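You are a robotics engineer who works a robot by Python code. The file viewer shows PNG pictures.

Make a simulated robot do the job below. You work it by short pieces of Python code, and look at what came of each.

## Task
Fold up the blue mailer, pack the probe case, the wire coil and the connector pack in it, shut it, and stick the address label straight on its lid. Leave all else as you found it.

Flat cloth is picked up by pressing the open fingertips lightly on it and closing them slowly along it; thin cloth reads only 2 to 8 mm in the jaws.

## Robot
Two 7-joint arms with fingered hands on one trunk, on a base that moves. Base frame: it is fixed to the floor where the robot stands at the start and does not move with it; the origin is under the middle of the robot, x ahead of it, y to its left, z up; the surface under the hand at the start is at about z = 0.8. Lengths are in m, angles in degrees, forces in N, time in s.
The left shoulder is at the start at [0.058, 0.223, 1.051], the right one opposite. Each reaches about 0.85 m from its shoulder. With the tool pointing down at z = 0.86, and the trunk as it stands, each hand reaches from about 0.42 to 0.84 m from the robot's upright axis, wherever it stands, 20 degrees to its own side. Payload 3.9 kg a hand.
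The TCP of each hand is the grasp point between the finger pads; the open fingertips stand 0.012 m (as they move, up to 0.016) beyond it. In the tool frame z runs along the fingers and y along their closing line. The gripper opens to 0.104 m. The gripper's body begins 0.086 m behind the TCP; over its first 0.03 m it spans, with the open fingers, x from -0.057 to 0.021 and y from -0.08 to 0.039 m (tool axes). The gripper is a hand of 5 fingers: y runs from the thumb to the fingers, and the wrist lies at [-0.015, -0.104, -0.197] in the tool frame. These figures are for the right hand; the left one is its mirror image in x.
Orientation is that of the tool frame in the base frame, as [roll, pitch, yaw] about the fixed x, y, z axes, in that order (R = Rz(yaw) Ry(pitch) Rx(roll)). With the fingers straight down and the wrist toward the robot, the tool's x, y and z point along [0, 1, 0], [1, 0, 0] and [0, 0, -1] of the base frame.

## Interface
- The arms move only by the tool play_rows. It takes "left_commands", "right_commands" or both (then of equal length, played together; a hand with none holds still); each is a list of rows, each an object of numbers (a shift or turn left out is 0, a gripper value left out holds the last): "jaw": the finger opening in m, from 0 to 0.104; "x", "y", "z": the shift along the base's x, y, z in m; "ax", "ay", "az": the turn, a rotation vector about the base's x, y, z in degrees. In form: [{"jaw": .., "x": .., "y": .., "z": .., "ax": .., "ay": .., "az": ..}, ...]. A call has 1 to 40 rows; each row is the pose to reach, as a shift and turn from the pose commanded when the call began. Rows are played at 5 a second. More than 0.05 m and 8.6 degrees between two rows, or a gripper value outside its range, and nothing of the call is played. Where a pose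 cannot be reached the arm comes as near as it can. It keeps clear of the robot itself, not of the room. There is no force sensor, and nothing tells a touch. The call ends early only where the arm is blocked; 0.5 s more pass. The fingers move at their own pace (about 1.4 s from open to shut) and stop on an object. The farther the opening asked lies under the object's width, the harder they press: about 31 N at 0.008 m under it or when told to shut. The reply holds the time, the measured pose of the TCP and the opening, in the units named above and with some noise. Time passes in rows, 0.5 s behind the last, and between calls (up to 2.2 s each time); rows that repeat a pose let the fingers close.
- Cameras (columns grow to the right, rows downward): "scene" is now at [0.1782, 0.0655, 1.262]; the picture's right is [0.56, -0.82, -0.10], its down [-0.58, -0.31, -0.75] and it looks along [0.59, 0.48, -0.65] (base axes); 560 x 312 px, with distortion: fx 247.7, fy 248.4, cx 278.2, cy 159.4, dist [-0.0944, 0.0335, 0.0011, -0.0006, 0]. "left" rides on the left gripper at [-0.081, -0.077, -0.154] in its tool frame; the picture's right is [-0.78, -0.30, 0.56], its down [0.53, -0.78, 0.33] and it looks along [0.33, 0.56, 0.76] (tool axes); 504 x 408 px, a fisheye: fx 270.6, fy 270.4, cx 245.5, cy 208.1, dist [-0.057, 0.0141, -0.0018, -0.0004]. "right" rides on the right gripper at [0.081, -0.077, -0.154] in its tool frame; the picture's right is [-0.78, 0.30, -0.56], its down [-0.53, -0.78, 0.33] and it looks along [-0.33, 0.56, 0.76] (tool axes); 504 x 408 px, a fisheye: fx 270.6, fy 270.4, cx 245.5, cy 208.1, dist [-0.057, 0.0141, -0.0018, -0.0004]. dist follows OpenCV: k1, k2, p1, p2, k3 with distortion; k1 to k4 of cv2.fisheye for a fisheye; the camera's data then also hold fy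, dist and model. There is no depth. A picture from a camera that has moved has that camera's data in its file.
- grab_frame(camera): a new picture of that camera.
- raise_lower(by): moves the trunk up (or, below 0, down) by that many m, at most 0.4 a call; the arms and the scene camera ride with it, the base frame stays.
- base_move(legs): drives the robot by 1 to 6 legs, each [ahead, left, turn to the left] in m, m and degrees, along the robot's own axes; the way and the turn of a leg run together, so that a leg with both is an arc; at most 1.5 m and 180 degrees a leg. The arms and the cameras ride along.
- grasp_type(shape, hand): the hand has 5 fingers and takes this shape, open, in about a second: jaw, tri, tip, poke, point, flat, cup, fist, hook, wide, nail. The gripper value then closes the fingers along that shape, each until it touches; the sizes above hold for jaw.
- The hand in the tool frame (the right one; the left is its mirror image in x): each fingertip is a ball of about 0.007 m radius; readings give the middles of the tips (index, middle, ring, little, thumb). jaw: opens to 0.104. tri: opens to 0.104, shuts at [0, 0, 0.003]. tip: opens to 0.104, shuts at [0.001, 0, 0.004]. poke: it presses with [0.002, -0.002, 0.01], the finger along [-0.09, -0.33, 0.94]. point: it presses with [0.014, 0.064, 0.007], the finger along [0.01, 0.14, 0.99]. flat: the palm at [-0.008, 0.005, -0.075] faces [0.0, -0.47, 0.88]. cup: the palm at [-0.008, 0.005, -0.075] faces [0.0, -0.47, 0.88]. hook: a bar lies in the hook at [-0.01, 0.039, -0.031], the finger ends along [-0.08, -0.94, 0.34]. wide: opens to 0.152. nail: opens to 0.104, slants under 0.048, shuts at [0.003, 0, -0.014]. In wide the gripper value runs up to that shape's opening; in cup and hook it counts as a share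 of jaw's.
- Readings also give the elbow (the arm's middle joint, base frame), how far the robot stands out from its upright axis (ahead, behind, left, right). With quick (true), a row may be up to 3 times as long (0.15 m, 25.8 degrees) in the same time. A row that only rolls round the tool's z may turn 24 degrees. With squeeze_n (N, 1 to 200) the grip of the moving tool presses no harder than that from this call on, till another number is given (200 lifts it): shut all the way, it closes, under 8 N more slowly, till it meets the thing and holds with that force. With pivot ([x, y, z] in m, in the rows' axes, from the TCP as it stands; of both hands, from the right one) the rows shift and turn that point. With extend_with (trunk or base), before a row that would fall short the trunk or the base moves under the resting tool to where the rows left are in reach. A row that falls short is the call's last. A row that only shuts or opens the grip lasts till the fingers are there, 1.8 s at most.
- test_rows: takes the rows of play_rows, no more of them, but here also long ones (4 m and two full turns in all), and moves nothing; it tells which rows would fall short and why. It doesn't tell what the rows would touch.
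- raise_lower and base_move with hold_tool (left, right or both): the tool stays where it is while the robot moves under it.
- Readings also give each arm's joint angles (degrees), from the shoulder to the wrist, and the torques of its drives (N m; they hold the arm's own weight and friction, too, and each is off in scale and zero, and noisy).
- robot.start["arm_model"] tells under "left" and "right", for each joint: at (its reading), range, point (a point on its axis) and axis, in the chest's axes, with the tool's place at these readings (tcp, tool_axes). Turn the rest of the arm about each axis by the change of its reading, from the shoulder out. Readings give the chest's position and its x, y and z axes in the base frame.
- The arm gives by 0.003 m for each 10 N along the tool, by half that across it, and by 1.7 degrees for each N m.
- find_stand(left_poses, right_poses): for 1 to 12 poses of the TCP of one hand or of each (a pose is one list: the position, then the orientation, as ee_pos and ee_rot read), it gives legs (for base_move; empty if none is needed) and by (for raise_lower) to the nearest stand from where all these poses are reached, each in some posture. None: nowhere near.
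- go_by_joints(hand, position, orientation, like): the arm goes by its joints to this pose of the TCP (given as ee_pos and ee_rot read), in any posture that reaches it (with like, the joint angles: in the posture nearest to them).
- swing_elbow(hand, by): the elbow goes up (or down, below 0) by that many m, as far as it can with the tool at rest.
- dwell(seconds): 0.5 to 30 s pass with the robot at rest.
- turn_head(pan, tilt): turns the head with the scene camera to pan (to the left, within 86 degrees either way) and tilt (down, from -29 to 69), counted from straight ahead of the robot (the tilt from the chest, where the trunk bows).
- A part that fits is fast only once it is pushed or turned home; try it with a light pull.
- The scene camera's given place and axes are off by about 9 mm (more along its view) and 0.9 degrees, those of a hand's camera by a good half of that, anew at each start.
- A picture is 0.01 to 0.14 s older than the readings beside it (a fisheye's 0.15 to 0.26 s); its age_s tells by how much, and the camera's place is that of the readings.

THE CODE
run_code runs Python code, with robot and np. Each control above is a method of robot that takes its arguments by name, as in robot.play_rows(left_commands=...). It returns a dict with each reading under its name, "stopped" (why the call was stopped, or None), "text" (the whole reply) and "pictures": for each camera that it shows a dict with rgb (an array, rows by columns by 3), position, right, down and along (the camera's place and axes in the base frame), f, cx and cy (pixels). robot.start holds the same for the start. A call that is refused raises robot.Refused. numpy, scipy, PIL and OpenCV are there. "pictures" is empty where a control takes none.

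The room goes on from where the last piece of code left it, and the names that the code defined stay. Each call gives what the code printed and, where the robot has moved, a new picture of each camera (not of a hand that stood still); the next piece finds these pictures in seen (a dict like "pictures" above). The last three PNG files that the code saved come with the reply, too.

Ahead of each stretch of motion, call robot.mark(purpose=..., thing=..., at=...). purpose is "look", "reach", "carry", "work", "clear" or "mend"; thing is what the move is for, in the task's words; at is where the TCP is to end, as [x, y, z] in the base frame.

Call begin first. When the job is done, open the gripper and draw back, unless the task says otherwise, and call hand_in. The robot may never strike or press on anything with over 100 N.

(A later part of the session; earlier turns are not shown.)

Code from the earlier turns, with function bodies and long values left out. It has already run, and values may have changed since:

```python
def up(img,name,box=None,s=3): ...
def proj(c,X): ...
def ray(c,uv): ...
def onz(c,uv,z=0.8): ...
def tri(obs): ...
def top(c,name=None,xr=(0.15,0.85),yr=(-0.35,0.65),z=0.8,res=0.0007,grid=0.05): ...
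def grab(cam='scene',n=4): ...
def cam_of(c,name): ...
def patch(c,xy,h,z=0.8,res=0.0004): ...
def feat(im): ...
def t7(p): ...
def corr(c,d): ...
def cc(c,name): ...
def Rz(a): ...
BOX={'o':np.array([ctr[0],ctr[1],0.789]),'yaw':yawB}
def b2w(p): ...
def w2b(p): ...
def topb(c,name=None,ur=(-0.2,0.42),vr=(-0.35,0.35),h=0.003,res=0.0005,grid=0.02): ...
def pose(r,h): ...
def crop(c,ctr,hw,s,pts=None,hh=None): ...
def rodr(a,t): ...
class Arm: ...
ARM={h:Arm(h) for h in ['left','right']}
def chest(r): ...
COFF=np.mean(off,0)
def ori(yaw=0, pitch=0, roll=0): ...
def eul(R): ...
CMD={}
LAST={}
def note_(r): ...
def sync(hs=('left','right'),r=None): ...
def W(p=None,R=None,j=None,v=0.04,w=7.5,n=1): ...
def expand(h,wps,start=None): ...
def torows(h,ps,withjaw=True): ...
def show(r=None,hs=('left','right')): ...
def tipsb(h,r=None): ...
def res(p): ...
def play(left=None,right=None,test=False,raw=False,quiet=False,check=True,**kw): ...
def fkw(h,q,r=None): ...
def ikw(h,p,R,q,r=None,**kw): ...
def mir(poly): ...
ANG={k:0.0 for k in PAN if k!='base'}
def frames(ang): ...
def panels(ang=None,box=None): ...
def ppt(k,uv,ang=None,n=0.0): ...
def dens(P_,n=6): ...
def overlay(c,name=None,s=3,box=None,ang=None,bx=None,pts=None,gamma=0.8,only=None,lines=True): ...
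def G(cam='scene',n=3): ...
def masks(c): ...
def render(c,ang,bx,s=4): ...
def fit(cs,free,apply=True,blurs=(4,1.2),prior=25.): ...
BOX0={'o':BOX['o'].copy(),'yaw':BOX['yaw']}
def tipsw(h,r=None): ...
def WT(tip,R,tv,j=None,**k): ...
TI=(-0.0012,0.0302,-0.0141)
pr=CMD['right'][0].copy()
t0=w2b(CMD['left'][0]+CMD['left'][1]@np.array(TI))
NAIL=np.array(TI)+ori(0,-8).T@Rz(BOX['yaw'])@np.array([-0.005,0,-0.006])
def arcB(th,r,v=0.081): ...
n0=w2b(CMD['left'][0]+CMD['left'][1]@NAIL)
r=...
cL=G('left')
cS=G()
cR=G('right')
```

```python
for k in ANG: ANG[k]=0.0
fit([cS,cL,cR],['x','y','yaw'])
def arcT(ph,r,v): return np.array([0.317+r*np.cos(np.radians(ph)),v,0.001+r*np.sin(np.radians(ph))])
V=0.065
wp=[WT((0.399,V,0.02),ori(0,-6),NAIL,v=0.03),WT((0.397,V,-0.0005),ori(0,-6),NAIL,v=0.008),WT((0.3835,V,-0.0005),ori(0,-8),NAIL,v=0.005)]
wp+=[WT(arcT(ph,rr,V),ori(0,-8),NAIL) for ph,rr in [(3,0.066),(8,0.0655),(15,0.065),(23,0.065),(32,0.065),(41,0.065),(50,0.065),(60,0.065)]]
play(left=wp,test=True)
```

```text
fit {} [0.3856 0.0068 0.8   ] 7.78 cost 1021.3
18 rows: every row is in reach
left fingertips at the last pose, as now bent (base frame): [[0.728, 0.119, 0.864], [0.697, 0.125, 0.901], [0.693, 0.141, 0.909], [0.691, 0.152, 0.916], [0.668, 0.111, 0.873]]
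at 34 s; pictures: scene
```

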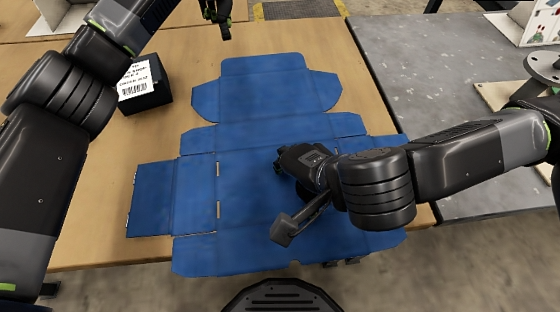

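```python
robot.mark(purpose="mend",thing="blue mailer tuck flap",at=list(map(float,b2w((0.375,V,0.0)))))
ph_=b2w((-0.028,0.015,0.0055)); print(w2b(CMD['right'][0]))
r=play(left=wp[:1],right=[W(CMD['right'][0]+[0,0,0.016],n=1),W(ph_+[0,0,0.016],ori(25),n=2),W(ph_,n=2)])
robot.mark(purpose="work",thing="blue mailer tuck flap",at=list(map(float,wp[-1]['p'])))
r=play(left=wp[1:])
print(r['left_fingertips']); print(tipsb('left')[[0,4]])
cL=G('left'); cS=G(); cR=G('right')
ANG['T']=50
fit([cS,cR],['x','y','yaw','lid','T'])
overlay(cL,'a.png',s=4,box=(150,50,504,350));overlay(cS,'b.png',s=5,box=(140,0,420,200));overlay(cR,'c.png',s=4,box=(100,0,440,250));
```

```text
[-0.0283 -0.0229  0.0065]
rows 5 t 35.3
left box [371.1  66.5  14.7] err mm [-1.2  0.3 -0.6] deg [-0.2  0.1  0.1] w 0.0457 q [86.4, 9.7, -59.8, 47.0, 41.0, -75.4, 39.8] tq [20.56, -0.43, 4.17, 3.25, -0.34, 0.56, -0.07]
right box [-29.3  16.5  13.7] err mm [-1.3  1.5  8.2] deg [ 0.2 -0.9 -0.3] w 0.0879 q [92.3, 24.5, -93.4, 138.5, -137.8, 85.5, -97.3] tq [6.53, 0.53, -0.73, 0.63, 1.39, 0.28, 0.01]
rows 14 t 38.7
left box [321.8  65.8  54.5] err mm [-0.9 -0.4  1. ] deg [-0.5 -0.2  0.2] w 0.0456 q [86.3, 16.0, -59.3, 65.0, 43.7, -87.3, 46.8] tq [19.5, -0.7, 5.21, 2.76, -0.38, 0.39, -0.1]
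[[-0.0006, 0.0305, -0.0138], [0.0082, -0.0038, -0.0468], [0.025, -0.0065, -0.0544], [0.0357, -0.0081, -0.0618], [-0.0009, -0.0312, -0.0153]]
[[0.3539 0.0654 0.064 ]
 [0.2929 0.0649 0.0739]]
fit {'lid': np.float64(0.4), 'T': np.float64(0.2)} [0.3812 0.0079 0.8   ] 8.04 cost 1005.3
at 39 s; pictures: scene, right, left, a.png, b.png, c.png
```

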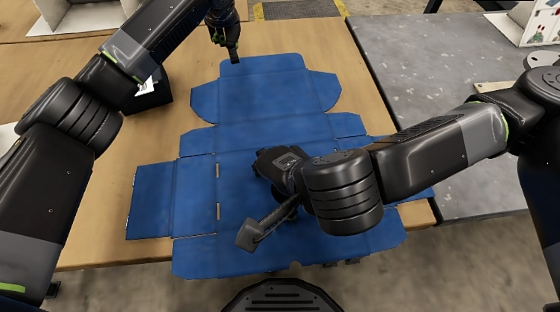

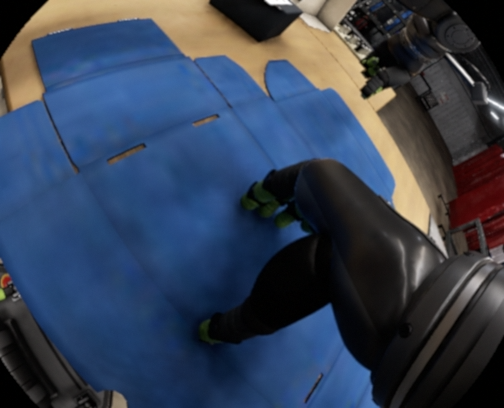

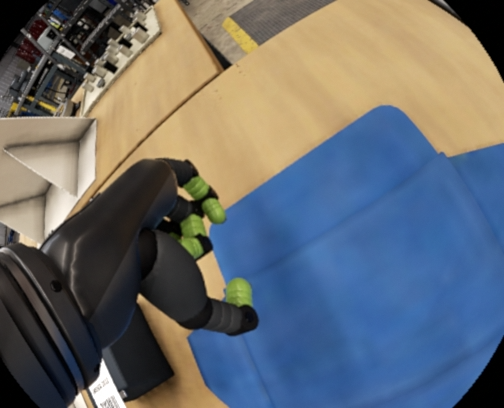

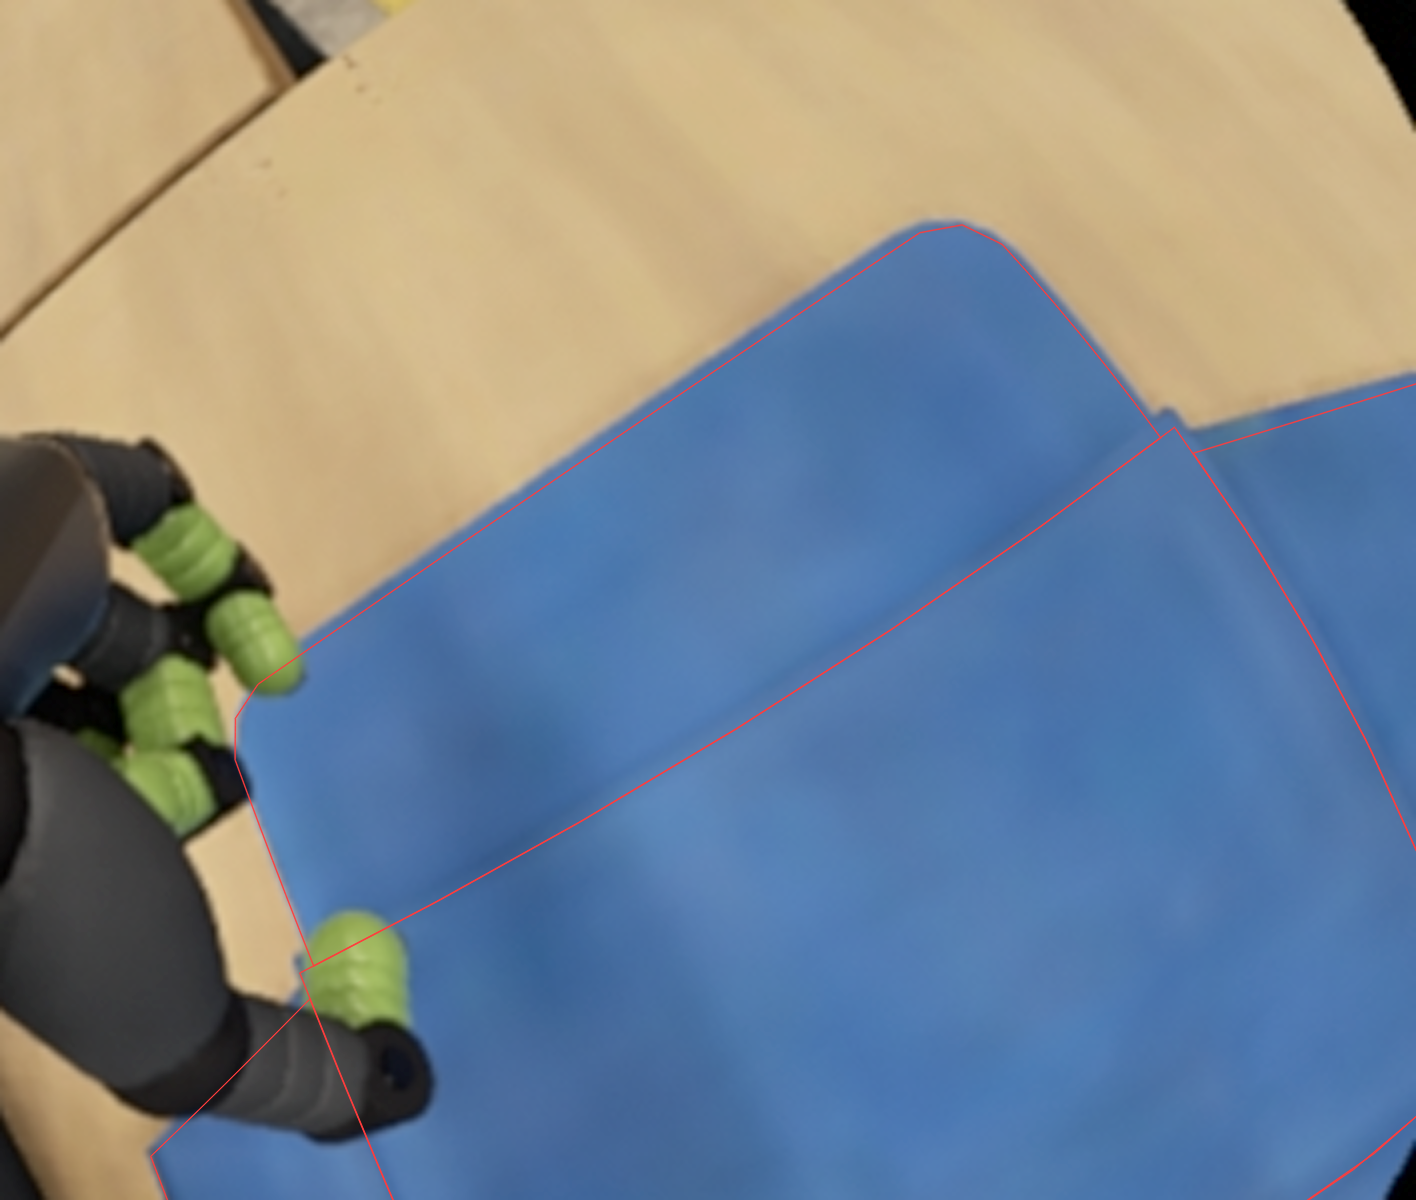

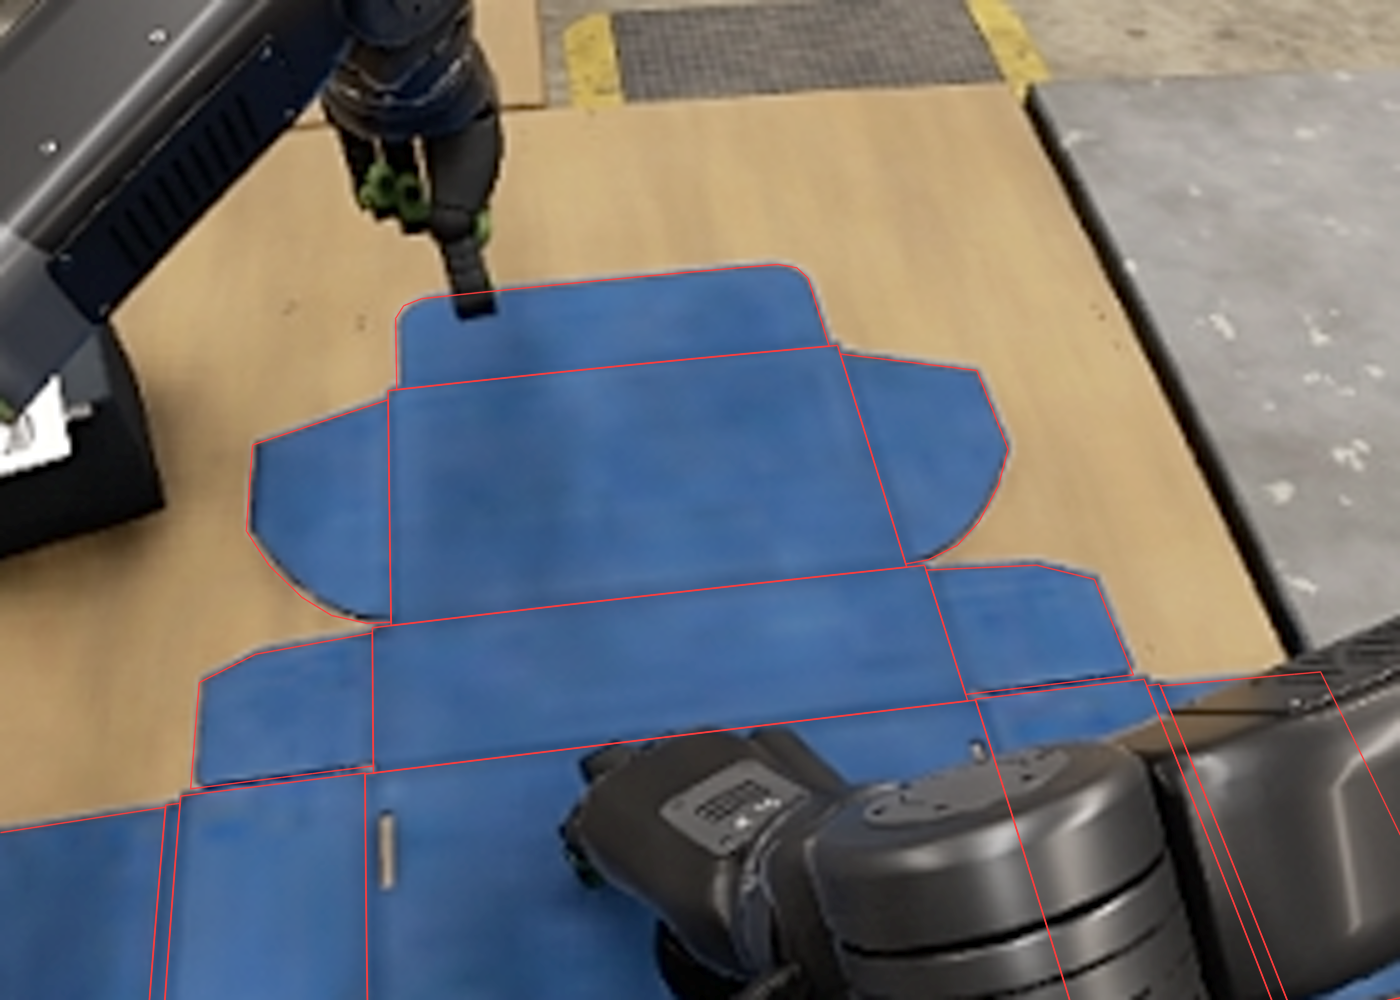

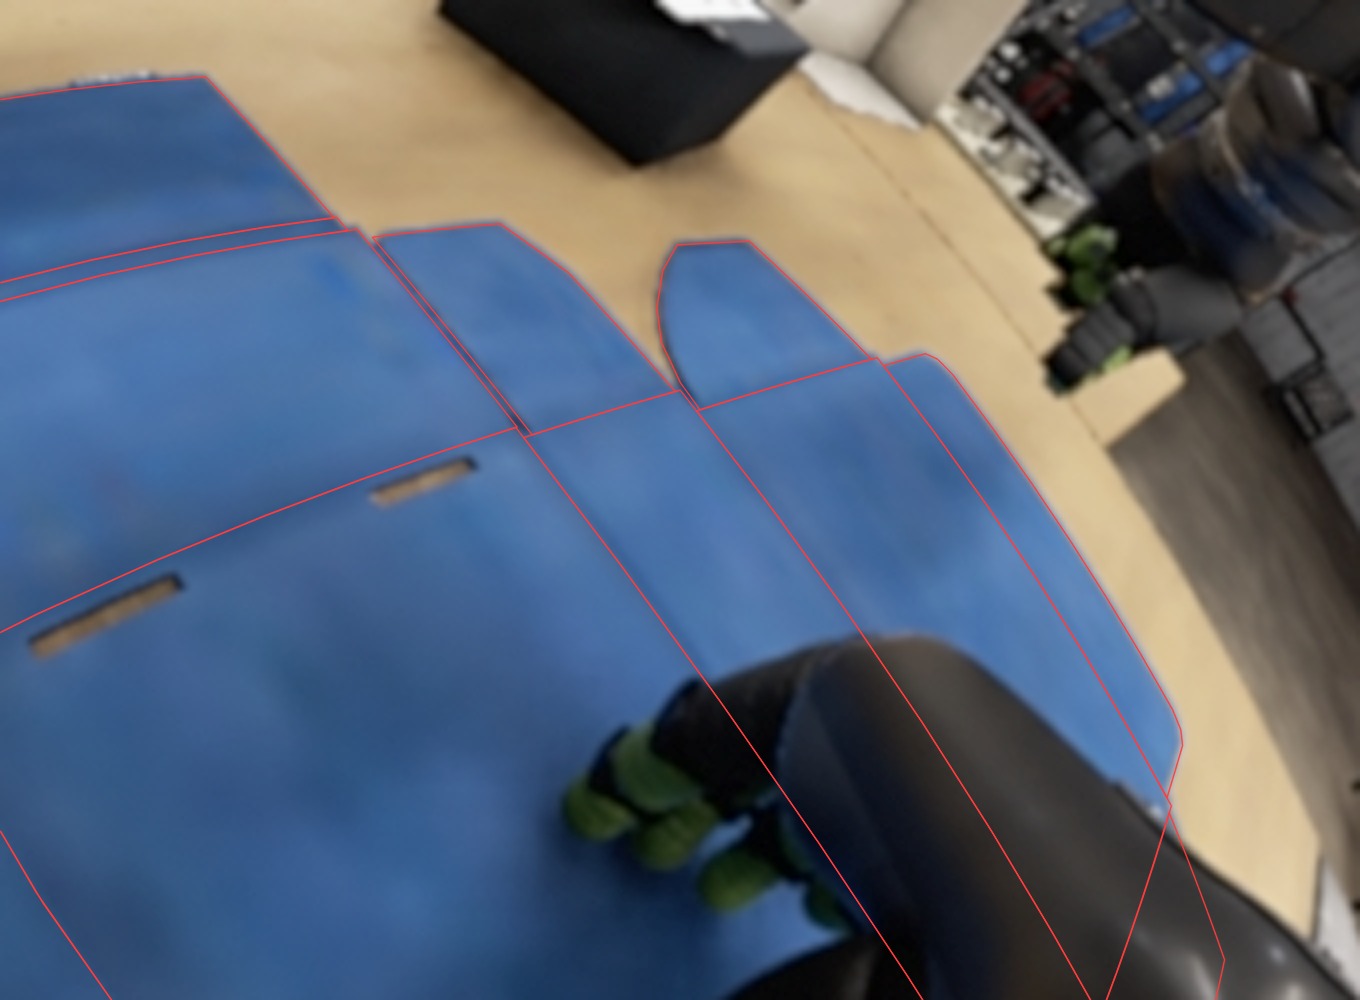

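```python
for k in ANG: ANG[k]=0.0
fit([cS,cL,cR],['x','y','yaw'])
TE=(BOX0['o']+Rz(BOX0['yaw'])@np.array([-0.170,0,0])); print('table edge u',w2b(TE), w2b(BOX0['o']+Rz(BOX0['yaw'])@np.array([-0.170,0.3,0])), w2b(BOX0['o']+Rz(BOX0['yaw'])@np.array([-0.170,-0.275,0])))
TF=(0.012,0.105,-0.02); TT=(0,-0.059,0.002)
def PW(tip,R,tv): return (b2w(tip)-R@np.array(tv),R)
RP=[PW((0.01,0,0.008),ori(85,-5),TF),PW((0.135,-0.23,0.012),ori(92,22),TF),PW((0.135,-0.105,0.012),ori(92,22),TF),PW((0.05,-0.105,0.06),ori(95,22),TF)]
LP=[PW((-0.15,0.06,-0.015),ori(-20,55),TT),PW((-0.04,0.06,0.06),ori(-10,30),TT),PW((-0.082,0.02,0.055),ori(0,10),(0,0,0)),PW((-0.07,0.02,0.195),ori(0,10),(0,0,0)),PW((-0.03,0,0.008),ori(-85,-5),(-0.012,0.105,-0.02))]
print(robot.find_stand(left_poses=[list(p)+eul(R) for p,R in LP],right_poses=[list(p)+eul(R) for p,R in RP])['text'])
def fake(bx,by,hd):
    x,y,h0=LAST['robot x, y, heading']; pc,Rc=chest(LAST); Rr=Rz(np.radians(hd-h0))
    return {'chest position':Rr@(pc-[x,y,0])+[bx,by,0],'chest axes':(Rr@Rc).T}
def evalstand(bx,by,hd,RP,LP,qr=(70,35,-70,90,50,-60,70),ql=(70,35,-60,100,60,-60,50)):
    f=fake(bx,by,hd); print('stand',bx,by,hd)
    for h,PP,q in (('right',RP,qr),('left',LP,ql)):
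        for p,R in PP:
            q,e,a,Ps=ikw(h,p,R,q,f,it=80); pc,Rc=chest(f)
            print('  ',h,q.round(0),'err %.3f %.1f'%(e,a),'wrist(chest)',(Rc.T@(Ps[5]-pc)).round(2),'elbow z %.2f'%Ps[3][2])
evalstand(-0.12,-0.02,25,RP,LP); evalstand(-0.14,-0.08,30,RP,LP)
```

```text
fit {} [0.383  0.0071 0.8   ] 8.25 cost 1705.8
table edge u [-0.119   0.0045  0.    ] [-0.1095  0.3043  0.    ] [-0.1277 -0.2704  0.    ]
legs: [[0.0, -0.3, 0.0], [0.0, 0.0, 30.0]]
by: 0.0
stand -0.12 -0.02 25
   right [ 60.  74. -51. 110. 100. -68. -39.] err 0.000 0.0 wrist(chest) [ 0.4  -0.39  0.02] elbow z 0.98
   right [  80.   49.  -15.    2.   78. -113. -120.] err 0.034 1.6 wrist(chest) [ 0.45 -0.7  -0.06] elbow z 0.99
   right [  98.  147.   78.    2.  164. -115. -172.] err 1.133 121.0 wrist(chest) [-0.49 -0.56 -0.1 ] elbow z 1.05
   right [ -66.  147.   74.    2.  149. -115. -172.] err 0.270 78.5 wrist(chest) [ 0.53 -0.56  0.21] elbow z 1.11
   left [ 20.  16. -70. 132. -46. -48.  51.] err 0.000 0.0 wrist(chest) [ 0.2   0.03 -0.16] elbow z 0.73
   left [ 75.   5. -76. 114.   8. -86.  67.] err 0.000 0.0 wrist(chest) [ 0.3  -0.05  0.01] elbow z 0.91
   left [101.  -5. -93. 114.  44. -96. 102.] err 0.000 0.0 wrist(chest) [ 0.23 -0.1   0.02] elbow z 1.05
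   left [131.  -3. -90. 107.  73. -83.  98.] err 0.000 0.0 wrist(chest) [ 0.22 -0.1   0.16] elbow z 1.22
   left [ 87.  13. -80.  86.  94. -68. -33.] err 0.000 0.0 wrist(chest) [ 0.47 -0.    0.03] elbow z 0.98
stand -0.14 -0.08 30
   right [ 63.  71. -53. 108.  97. -68. -33.] err 0.000 0.0 wrist(chest) [ 0.41 -0.38  0.02] elbow z 0.98
   right [  79.   50.  -14.    2.   80. -110. -117.] err 0.021 1.1 wrist(chest) [ 0.45 -0.7  -0.07] elbow z 0.99
   right [ 144.  147.   82.    2.  164. -115. -172.] err 0.978 78.4 wrist(chest) [-0.26 -0.55 -0.45] elbow z 0.84
   right [   9.  147.   71.    2.  147. -115. -172.] err 0.811 140.5 wrist(chest) [-0.05 -0.56  0.52] elbow z 1.33
   left [ 27.  21. -65. 130. -33. -41.  52.] err 0.000 0.0 wrist(chest) [ 0.25  0.06 -0.15] elbow z 0.75
   left [ 79.   9. -77. 109.  14. -73.  65.] err 0.000 0.0 wrist(chest) [ 0.34 -0.04  0.01] elbow z 0.94
   left [104.   0. -96. 113.  45. -85.  95.] err 0.000 0.0 wrist(chest) [ 0.27 -0.08  0.02] elbow z 1.07
   left [126.   2. -89. 106.  68. -80.  88.] err 0.000 0.0 wrist(chest) [ 0.26 -0.09  0.16] elbow z 1.19
   left [ 88.   9. -79.  73.  99. -72. -47.] err 0.000 0.0 wrist(chest) [ 0.52 -0.01  0.04] elbow z 0.98
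at 39 s; pictures: scene
```

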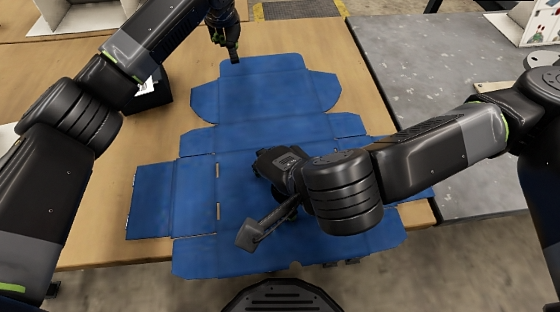

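```python
TIr=(0.0012,0.0302,-0.0141)
RP=[PW((0.01,0,0.008),ori(80,-5),TF),PW((0.325,-0.14,0.01),ori(0,-10),TIr),PW((0.285,-0.14,0.01),ori(0,-10),TIr),PW(arcB(60,0.205,-0.14),ori(0,0),TIr),PW(arcB(90,0.205,-0.14),ori(0,10),TIr),PW(arcB(125,0.205,-0.14),ori(0,25),TIr)]
LP=[PW((-0.15,0.06,-0.015),ori(-10,50),TT),PW((-0.04,0.06,0.06),ori(0,25),TT),PW((-0.082,0.02,0.055),ori(0,10),(0,0,0)),PW((-0.07,0.02,0.25),ori(0,10),(0,0,0)),PW((-0.03,0,0.008),ori(-85,-5),(-0.012,0.105,-0.02))]
for s_ in [(-0.12,-0.01,8),(-0.13,-0.03,18),(-0.16,0.0,15)]: evalstand(*s_,RP,LP)
```

```text
stand -0.12 -0.01 8
   right [ 78.  50. -68. 101.  95. -71. -35.] err 0.000 0.0 wrist(chest) [ 0.47 -0.26  0.03] elbow z 0.97
   right [ 92.  10. -69.  25.  61. -65.  14.] err 0.030 1.1 wrist(chest) [ 0.66 -0.21  0.07] elbow z 1.01
   right [ 89.  15. -63.  35.  56. -69.  18.] err 0.000 0.0 wrist(chest) [ 0.65 -0.22  0.07] elbow z 0.99
   right [107.  39. -79.  85.  68. -79.  45.] err 0.000 0.0 wrist(chest) [ 0.49 -0.22  0.2 ] elbow z 1.08
   right [110.  54. -79. 117.  62. -82.  63.] err 0.000 0.0 wrist(chest) [ 0.36 -0.22  0.17] elbow z 1.08
   right [ 89.  66. -68. 144.  37. -90.  79.] err 0.048 7.8 wrist(chest) [ 0.26 -0.23  0.07] elbow z 1.02
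   left [  7.  13. -63. 138. -62. -65.  49.] err 0.000 0.0 wrist(chest) [ 0.17  0.04 -0.15] elbow z 0.72
   left [  59.    8.  -57.  123.   -7. -109.   55.] err 0.000 0.0 wrist(chest) [0.3  0.01 0.02] elbow z 0.84
   left [  96.    8.  -90.  125.   43. -110.  108.] err 0.000 0.0 wrist(chest) [ 0.25 -0.03  0.02] elbow z 1.02
   left [134.  12. -86. 113.  80. -96. 100.] err 0.000 0.0 wrist(chest) [ 0.22 -0.03  0.21] elbow z 1.23
   left [ 83.  36. -76. 104.  89. -67. -20.] err 0.000 0.0 wrist(chest) [0.45 0.13 0.03] elbow z 0.97
stand -0.13 -0.03 18
   right [ 71.  62. -61. 106.  95. -69. -32.] err 0.000 0.0 wrist(chest) [ 0.44 -0.32  0.02] elbow z 0.97
   right [ 92.  16. -51.  17.  48. -66.   8.] err 0.000 0.0 wrist(chest) [ 0.66 -0.32  0.08] elbow z 1.01
   right [ 85.  30. -62.  49.  56. -73.  25.] err 0.000 0.0 wrist(chest) [ 0.62 -0.32  0.07] elbow z 0.98
   right [107.  52. -79.  91.  67. -82.  48.] err 0.000 0.0 wrist(chest) [ 0.46 -0.29  0.19] elbow z 1.07
   right [106.  64. -73. 121.  61. -88.  63.] err 0.000 0.0 wrist(chest) [ 0.33 -0.27  0.17] elbow z 1.07
   right [ 79.  78. -56. 144.  39. -93.  81.] err 0.077 12.9 wrist(chest) [ 0.25 -0.28  0.07] elbow z 1.02
   left [ 16.  13. -66. 134. -52. -63.  49.] err 0.000 0.0 wrist(chest) [ 0.19  0.03 -0.15] elbow z 0.72
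   left [  71.    7.  -68.  115.    5. -100.   65.] err 0.000 0.0 wrist(chest) [ 0.32 -0.03  0.02] elbow z 0.89
   left [  99.    3.  -92.  119.   43. -101.  102.] err 0.000 0.0 wrist(chest) [ 0.26 -0.06  0.02] elbow z 1.04
   left [135.   6. -87. 107.  78. -88.  93.] err 0.000 0.0 wrist(chest) [ 0.23 -0.06  0.21] elbow z 1.23
   left [ 85.  23. -78.  91.  93. -68. -31.] err 0.000 0.0 wrist(chest) [0.48 0.06 0.03] elbow z 0.97
stand -0.16 0.0 15
   right [ 74.  58. -62.  97.  98. -72. -40.] err 0.000 0.0 wrist(chest) [ 0.47 -0.34  0.03] elbow z 0.97
   right [ 92.  20. -70.  25.  64. -64.  12.] err 0.044 1.5 wrist(chest) [ 0.65 -0.31  0.06] elbow z 1.01
   right [ 90.  18. -54.  23.  52. -67.   8.] err 0.000 0.0 wrist(chest) [ 0.65 -0.32  0.07] elbow z 1.00
   right [104.  47. -75.  81.  66. -80.  40.] err 0.000 0.0 wrist(chest) [ 0.5 -0.3  0.2] elbow z 1.07
   right [104.  63. -73. 114.  61. -83.  56.] err 0.000 0.0 wrist(chest) [ 0.37 -0.29  0.17] elbow z 1.06
   right [ 75.  79. -53. 144.  38. -83.  74.] err 0.032 4.9 wrist(chest) [ 0.25 -0.28  0.07] elbow z 1.02
   left [ 21.   9. -67. 129. -52. -67.  51.] err 0.000 0.0 wrist(chest) [ 0.21  0.   -0.14] elbow z 0.73
   left [ 70.   3. -66. 108.   2. -99.  63.] err 0.000 0.0 wrist(chest) [ 0.34 -0.05  0.03] elbow z 0.89
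   left [  96.    1.  -90.  112.   40. -101.   98.] err 0.000 0.0 wrist(chest) [ 0.28 -0.08  0.02] elbow z 1.02
   left [133.   3. -88. 100.  77. -89.  92.] err 0.000 0.0 wrist(chest) [ 0.26 -0.08  0.22] elbow z 1.23
   left [ 86.  20. -78.  86.  92. -68. -30.] err 0.000 0.0 wrist(chest) [0.5  0.05 0.04] elbow z 0.97
at 39 s; pictures: none, as the robot has not moved
```

```python
robot.mark(purpose="clear",thing="blue mailer",at=[0.42,-0.08,0.97])
r=play(left=[W(b2w((0.22,0.12,0.15)),ori(-8,15),0.104)],right=[W(CMD['right'][0]+[0,0,0.03],n=1),W((0.44,-0.10,0.97),ori(17,5),0.104)])
robot.mark(purpose="reach",thing="blue mailer front wall",at=list(map(float,b2w((-0.11,0.06,0.03)))))
r=note_(robot.base_move(legs=[[-0.2,-0.01,8.0]])); print(r['text']); sync()
```

```text
rows 6 t 41.2
left box [220.2 118.9 150. ] err mm [ 0.2 -1.1 -0. ] deg [-0.7 -0.   0.1] w 0.1015 q [82.7, 39.9, -56.3, 116.7, 38.4, -92.7, 59.6] tq [14.82, 0.76, 6.02, 1.51, -0.81, 0.41, -0.03]
right box [  40.5 -113.7  168.8] err mm [-0.5  0.5 -1.2] deg [ 0.2 -0.3  0.1] w 0.1012 q [108.4, 50.9, -75.1, 134.0, -107.9, 79.3, -119.8] tq [11.29, -1.04, 4.5, -2.71, -0.66, -0.38, 0.14]
time: 43.5
left_ee_pos: [0.3549, 0.2095, 0.9496]
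left_ee_rot: [164.7, 0.3, 98.3]
left_grip_width: 0.1015
left_shape: nail
left_fingertips: [[0.0001, 0.0581, 0.0013], [0.0082, -0.0038, -0.0468], [0.025, -0.0065, -0.0544], [0.0357, -0.0081, -0.0618], [-0.0001, -0.0587, 0.0014]]
left_joint angles: [82.6, 41.6, -55.4, 121.0, 38.6, -94.6, 61.2]
left_joint torques: [13.45, 1.09, 5.98, 0.81, -0.73, 0.46, -0.12]
left_elbow: [0.0408, 0.4407, 0.9906]
right_ee_pos: [0.2503, -0.0656, 0.9662]
right_ee_rot: [174.6, 0.1, 123.3]
right_grip_width: 0.1012
right_shape: jaw
right_fingertips: [[0.0057, 0.0573, 0.0025], [-0.011, 0.0591, 0.0038], [-0.0283, 0.0592, 0.0], [-0.043, 0.0568, -0.0184], [-0.0003, -0.0584, 0.0026]]
right_joint angles: [109.6, 50.8, -74.5, 137.6, -108.0, 81.1, -116.6]
right_joint torques: [10.75, -1.2, 4.33, -2.78, -0.61, -0.34, 0.12]
right_elbow: [0.1374, -0.4444, 1.0963]
trunk travel left (down, up): [-0.177, 0.214]
robot x, y, heading: [-0.1974, -0.0226, 8.0]
stands out: [0.651, 0.404, 0.504, 0.535]
chest position: [-0.1449, -0.0169, 1.063]
chest axes: [[0.9706, 0.1354, -0.199], [-0.1382, 0.9904, 0.0001], [0.1971, 0.0274, 0.98]]
head pan, tilt: [0.1, 47.9]
at 43 s; pictures: scene, right, left
```

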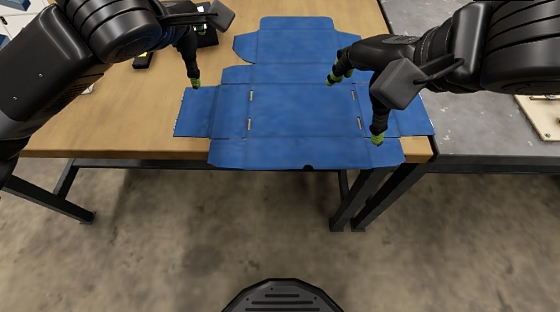

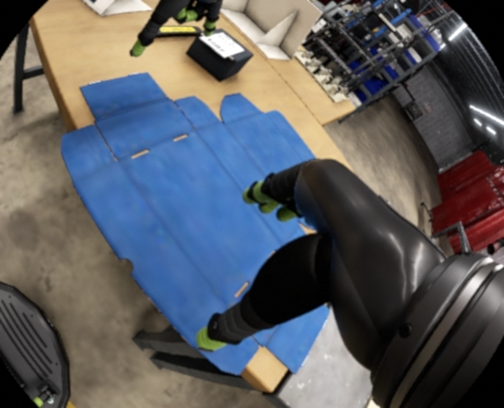

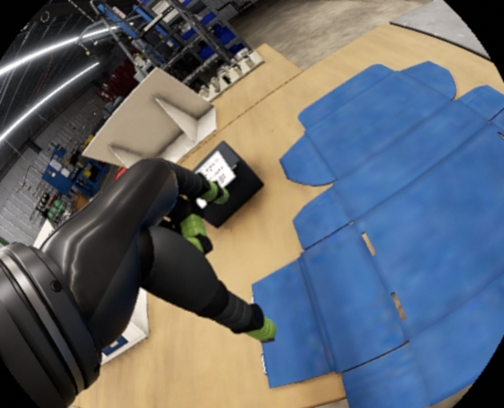

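```python
r=note_(robot.grasp_type(shape='flat',hand='right')); print(r['right_fingertips'],r['right_grip_width'])
r=note_(robot.grasp_type(shape='jaw',hand='left')); print(r['left_fingertips'])
def recoff():
    global COFF
    pc,Rc=chest(LAST); o=[Rc.T@(np.array(LAST[h+'_ee_pos'])-pc)-ARM[h].fk(np.radians(LAST[h+'_joint angles']))[0] for h in ARM]; COFF=np.mean(o,0); print('coff',o)
recoff()
cL=G('left'); cS=G(); cR=G('right')
for c in (cS,cL,cR): fit([c],['x','y','yaw'],apply=False)
fit([cS,cL,cR],['x','y','yaw'])
FT=np.array(LAST['right_fingertips']); TF=FT[0]
p,R=PW((0.02,0,0.09),ori(80,-3),TF)
qa=np.array(LAST['right_joint angles'])
for q0 in ([78,50,-68,101,95,-71,-35],[78,50,-68,101,-85,71,145]):
    qb,e,a,Ps=ikw('right',p,R,q0); print(qb.round(0),e,p,[fkw('right',qa+(qb-qa)*t)[0].round(2) for t in (0.2,0.4,0.6,0.8)])
overlay(cS,'a.png',s=4,box=(150,0,450,200));
```

```text
[[0.0122, 0.0947, -0.022], [-0.0096, 0.1033, -0.0158], [-0.0317, 0.0949, -0.0208], [-0.0531, 0.0716, -0.0309], [0.0481, 0.0532, -0.0465]] 0.0
[[-0.0062, 0.059, 0.0029], [0.0113, 0.0525, 0.0041], [0.0284, 0.0503, 0.0023], [0.0437, 0.046, -0.0141], [-0.0001, -0.0587, 0.0014]]
coff [array([ 0.0175,  0.007 , -0.0076]), array([ 0.0159,  0.0072, -0.0027])]
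fit {} [0.3825 0.0061 0.8   ] 8.08 cost 183.2
fit {} [0.3834 0.0075 0.8   ] 8.08 cost 471.5
fit {} [0.3812 0.0054 0.8   ] 8.18 cost 267.1
fit {} [0.3822 0.0065 0.8   ] 8.0 cost 949.6
[ 91.  39. -70.  82. 102. -77. -40.] 1.3092278833360675e-16 [ 0.4106 -0.0877  0.8712] [array([0.16, 0.04, 1.04]), array([0.25, 0.07, 1.21]), array([0.47, 0.  , 1.2 ]), array([ 0.55, -0.07,  1.  ])]
[103.  41. -88.  82. -67.  68. 137.] 2.118352371637509e-16 [ 0.4106 -0.0877  0.8712] [array([ 0.28, -0.03,  0.96]), array([ 0.34, -0.03,  0.96]), array([ 0.4 , -0.05,  0.93]), array([ 0.42, -0.08,  0.89])]
at 45 s; pictures: scene, right, a.png
```

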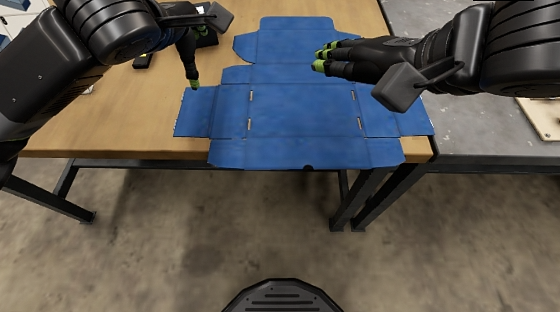

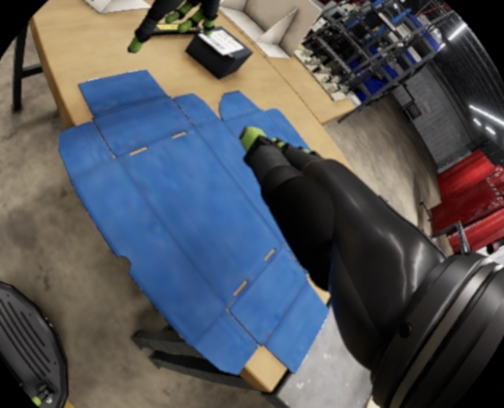

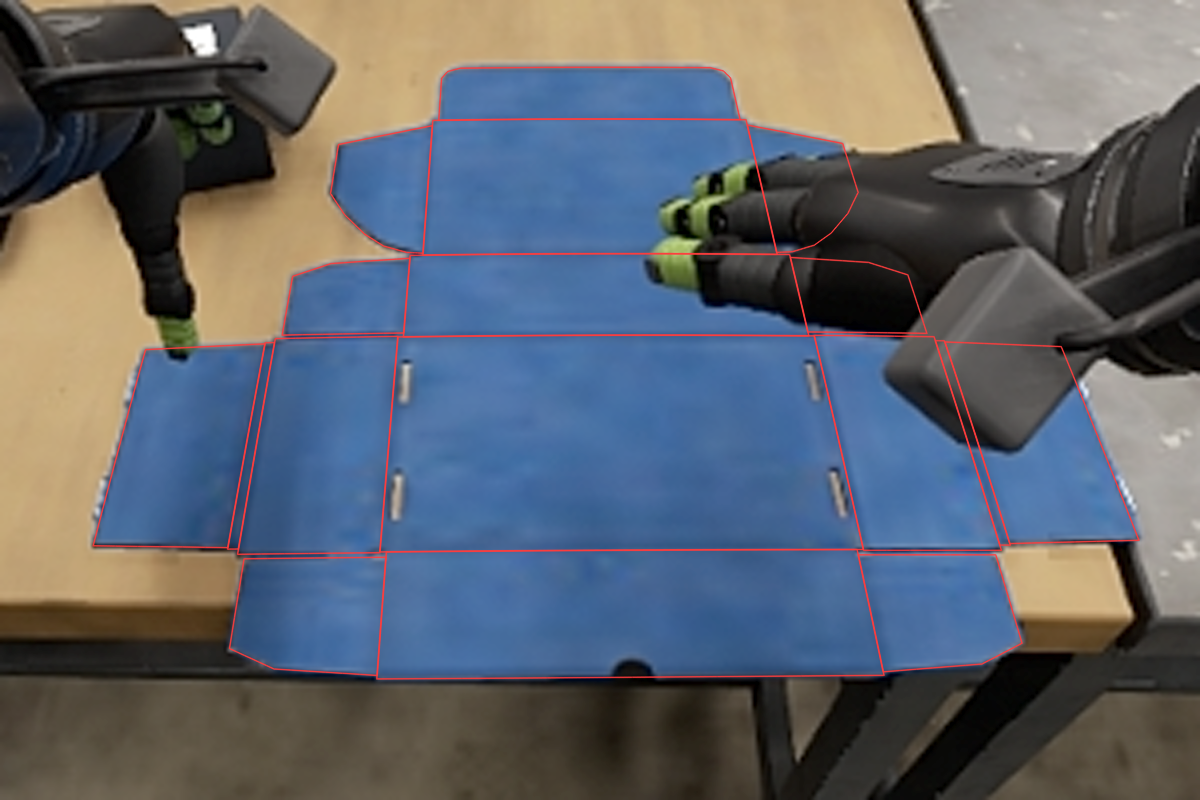

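```python
TF=FT[1]
p,R=PW((0.04,0,0.085),ori(80,-3),TF)
qb,e,a,Ps=ikw('right',p,R,[85,40,-66,85,98,-75,-36]); print(qb)
robot.mark(purpose="reach",thing="blue mailer floor",at=list(map(float,p)))
try:
    r=note_(robot.go_by_joints(hand='right',position=list(map(float,p)),orientation=eul(R),like=list(map(float,qb))))
    print(r['text']); sync(['right'])
except robot.Refused as ex: print('refused',ex)
```

```text
[ 90.9181  40.6996 -69.6043  83.0532 102.2658 -76.9095 -40.1025]
time: 51.1
left_ee_pos: [0.3562, 0.2123, 0.9483]
left_ee_rot: [164.6, 0.1, 98.3]
left_grip_width: 0.1022
left_shape: jaw
left_fingertips: [[-0.0062, 0.059, 0.0029], [0.0118, 0.0595, 0.0041], [0.0272, 0.0597, 0.0009], [0.0433, 0.0573, -0.019], [-0.0001, -0.0587, 0.0014]]
left_joint angles: [82.5, 42.0, -55.4, 121.4, 38.5, -94.6, 61.1]
left_joint torques: [14.18, 1.74, 6.03, 0.53, -0.88, 0.49, -0.07]
left_elbow: [0.0397, 0.4437, 0.9904]
right_ee_pos: [0.4071, -0.0946, 0.8695]
right_ee_rot: [-176.8, -0.1, 178.1]
right_grip_width: 0.0
right_shape: flat
right_fingertips: [[0.0117, 0.0956, -0.0256], [-0.0103, 0.1061, -0.02], [-0.0326, 0.0979, -0.0237], [-0.0542, 0.0744, -0.034], [0.0409, 0.0562, -0.0466]]
right_joint angles: [83.9, 38.4, -58.1, 83.4, 95.2, -82.5, -39.5]
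right_joint torques: [17.25, 1.35, 5.08, 1.96, 0.38, 0.82, 0.13]
right_elbow: [0.1722, -0.3878, 0.9906]
trunk travel left (down, up): [-0.177, 0.214]
robot x, y, heading: [-0.1974, -0.0226, 8.0]
stands out: [0.668, 0.404, 0.506, 0.493]
chest position: [-0.1456, -0.0149, 1.0621]
chest axes: [[0.9704, 0.1354, -0.1999], [-0.1381, 0.9904, 0.0], [0.198, 0.0276, 0.9798]]
head pan, tilt: [0.1, 47.9]
at 51 s; pictures: scene, right, left
```

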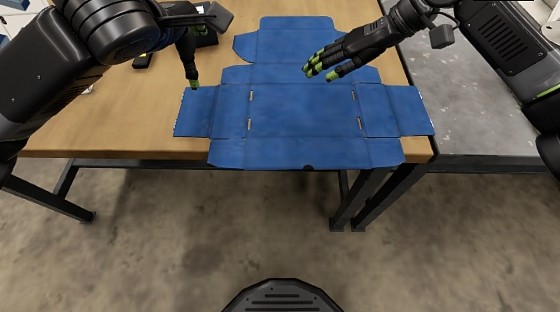

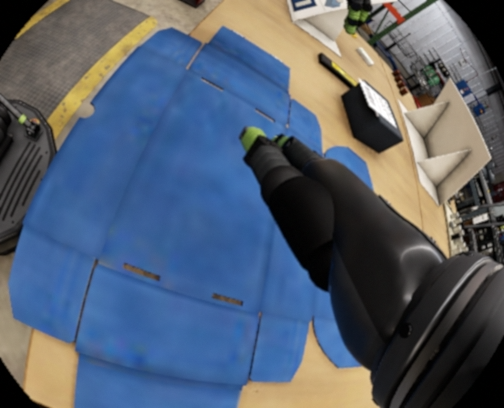

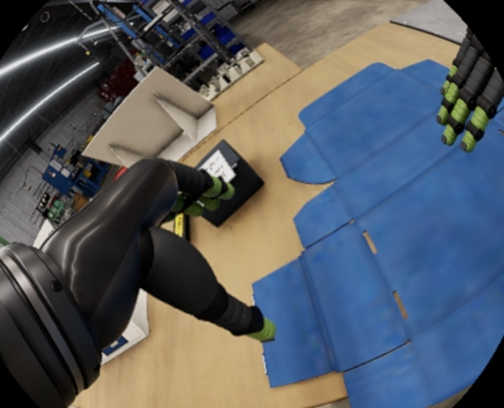

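```python
TF=np.array((-0.0103,0.1061,-0.02)); TT=np.array((0,-0.059,0.002))
def arcF(ph,r,v,off=0.009):
    a=np.radians(ph); return np.array([-0.082-r*np.cos(a)-off*np.sin(a),v,0.001+r*np.sin(a)-off*np.cos(a)])
V=0.06
robot.mark(purpose="reach",thing="blue mailer front wall",at=list(map(float,WT((-0.141,V,-0.024),ori(0,60),TT)['p'])))
r=play(right=[WT((0.04,0.03,0.025),ori(80,3),TF,v=0.02),WT((0.04,0.03,0.0),ori(80,3),TF,v=0.007)],
       left=[WT((-0.19,0.09,0.04),ori(0,50),TT),WT((-0.182,V,-0.008),ori(0,60),TT,v=0.025),WT((-0.141,V,-0.024),ori(0,60),TT,v=0.02)])
print(tipsb('right'))
wp=[WT(arcF(ph,0.058,V),ori(0,np.interp(ph,[0,30,115],[60,58,30])),TT) for ph in np.arange(-5,116,10)]
play(left=wp,test=True)
```

```text
rows 12 t 54.0
left box [-113.1   63.5   29.4] err mm [0.1 3.5 1.3] deg [-0.2  0.3  0.3] w 0.1022 q [46.5, 21.8, -90.1, 124.6, -62.5, -96.5, 78.9] tq [9.82, -0.7, 4.06, 5.02, -1.23, 0.14, -0.06]
right box [ 12.  -71.2 -23.6] err mm [0.4 0.3 1.9] deg [ 1.2 -0.1 -0.2] w 0.0 q [72.3, 36.8, -58.5, 81.8, 94.1, -68.8, -46.5] tq [14.04, 3.06, 3.84, 2.25, -0.08, 0.08, 0.14]
[[ 0.0171  0.0228  0.009 ]
 [ 0.043   0.0314  0.007 ]
 [ 0.0618  0.0183  0.0083]
 [ 0.0785 -0.0119  0.0159]
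 [-0.0188 -0.0122  0.0271]]
13 rows: every row is in reach
left fingertips at the last pose, as now bent (base frame): [[0.411, 0.069, 0.915], [0.409, 0.086, 0.914], [0.406, 0.102, 0.917], [0.392, 0.116, 0.933], [0.307, 0.06, 0.856]]
at 54 s; pictures: scene, right, left
```

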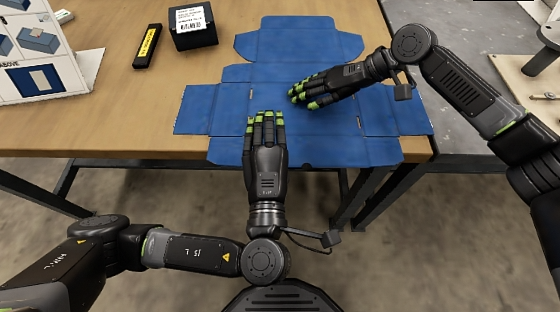

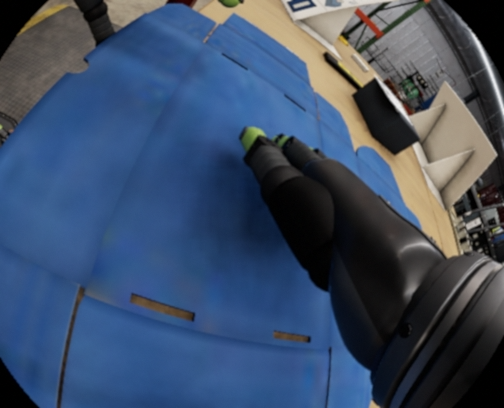

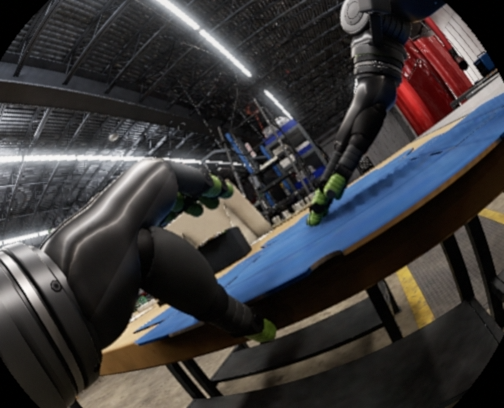

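```python
robot.mark(purpose="work",thing="blue mailer front wall",at=list(map(float,wp[-1]['p'])))
r=play(left=wp,right=[WT((0.04,0.03,-0.007),ori(80,3),TF,n=2)])
cL=G('left'); cS=G(); cR=G('right')
ANG['F']=115
fit([cS,cR],['x','y','yaw','F'])
overlay(cS,'a.png',s=4,box=(150,0,450,200));overlay(cR,'b.png',s=3);overlay(cL,'c.png',s=3);
```

```text
rows 13 t 57.2
left box [-17.3  61.5  89.2] err mm [-1.7  1.5  0.6] deg [-0.1  0.1  0.1] w 0.0975 q [61.8, 14.4, -60.1, 120.7, -7.5, -100.1, 59.8] tq [15.56, -0.6, 6.36, 2.5, -1.87, 1.12, 0.04]
right box [ 14.4 -71.3 -24.3] err mm [2.8 0.3 8.2] deg [ 3.1 -0.9 -0.7] w 0.0959 q [71.2, 36.9, -57.6, 81.3, 94.9, -67.4, -47.8] tq [8.44, 5.28, 0.06, -0.14, -1.5, -2.27, 0.05]
fit {'F': np.float64(103.4)} [0.3885 0.005  0.8   ] 6.96 cost 1231.8
at 59 s; pictures: scene, right, left, a.png, b.png, c.png
```

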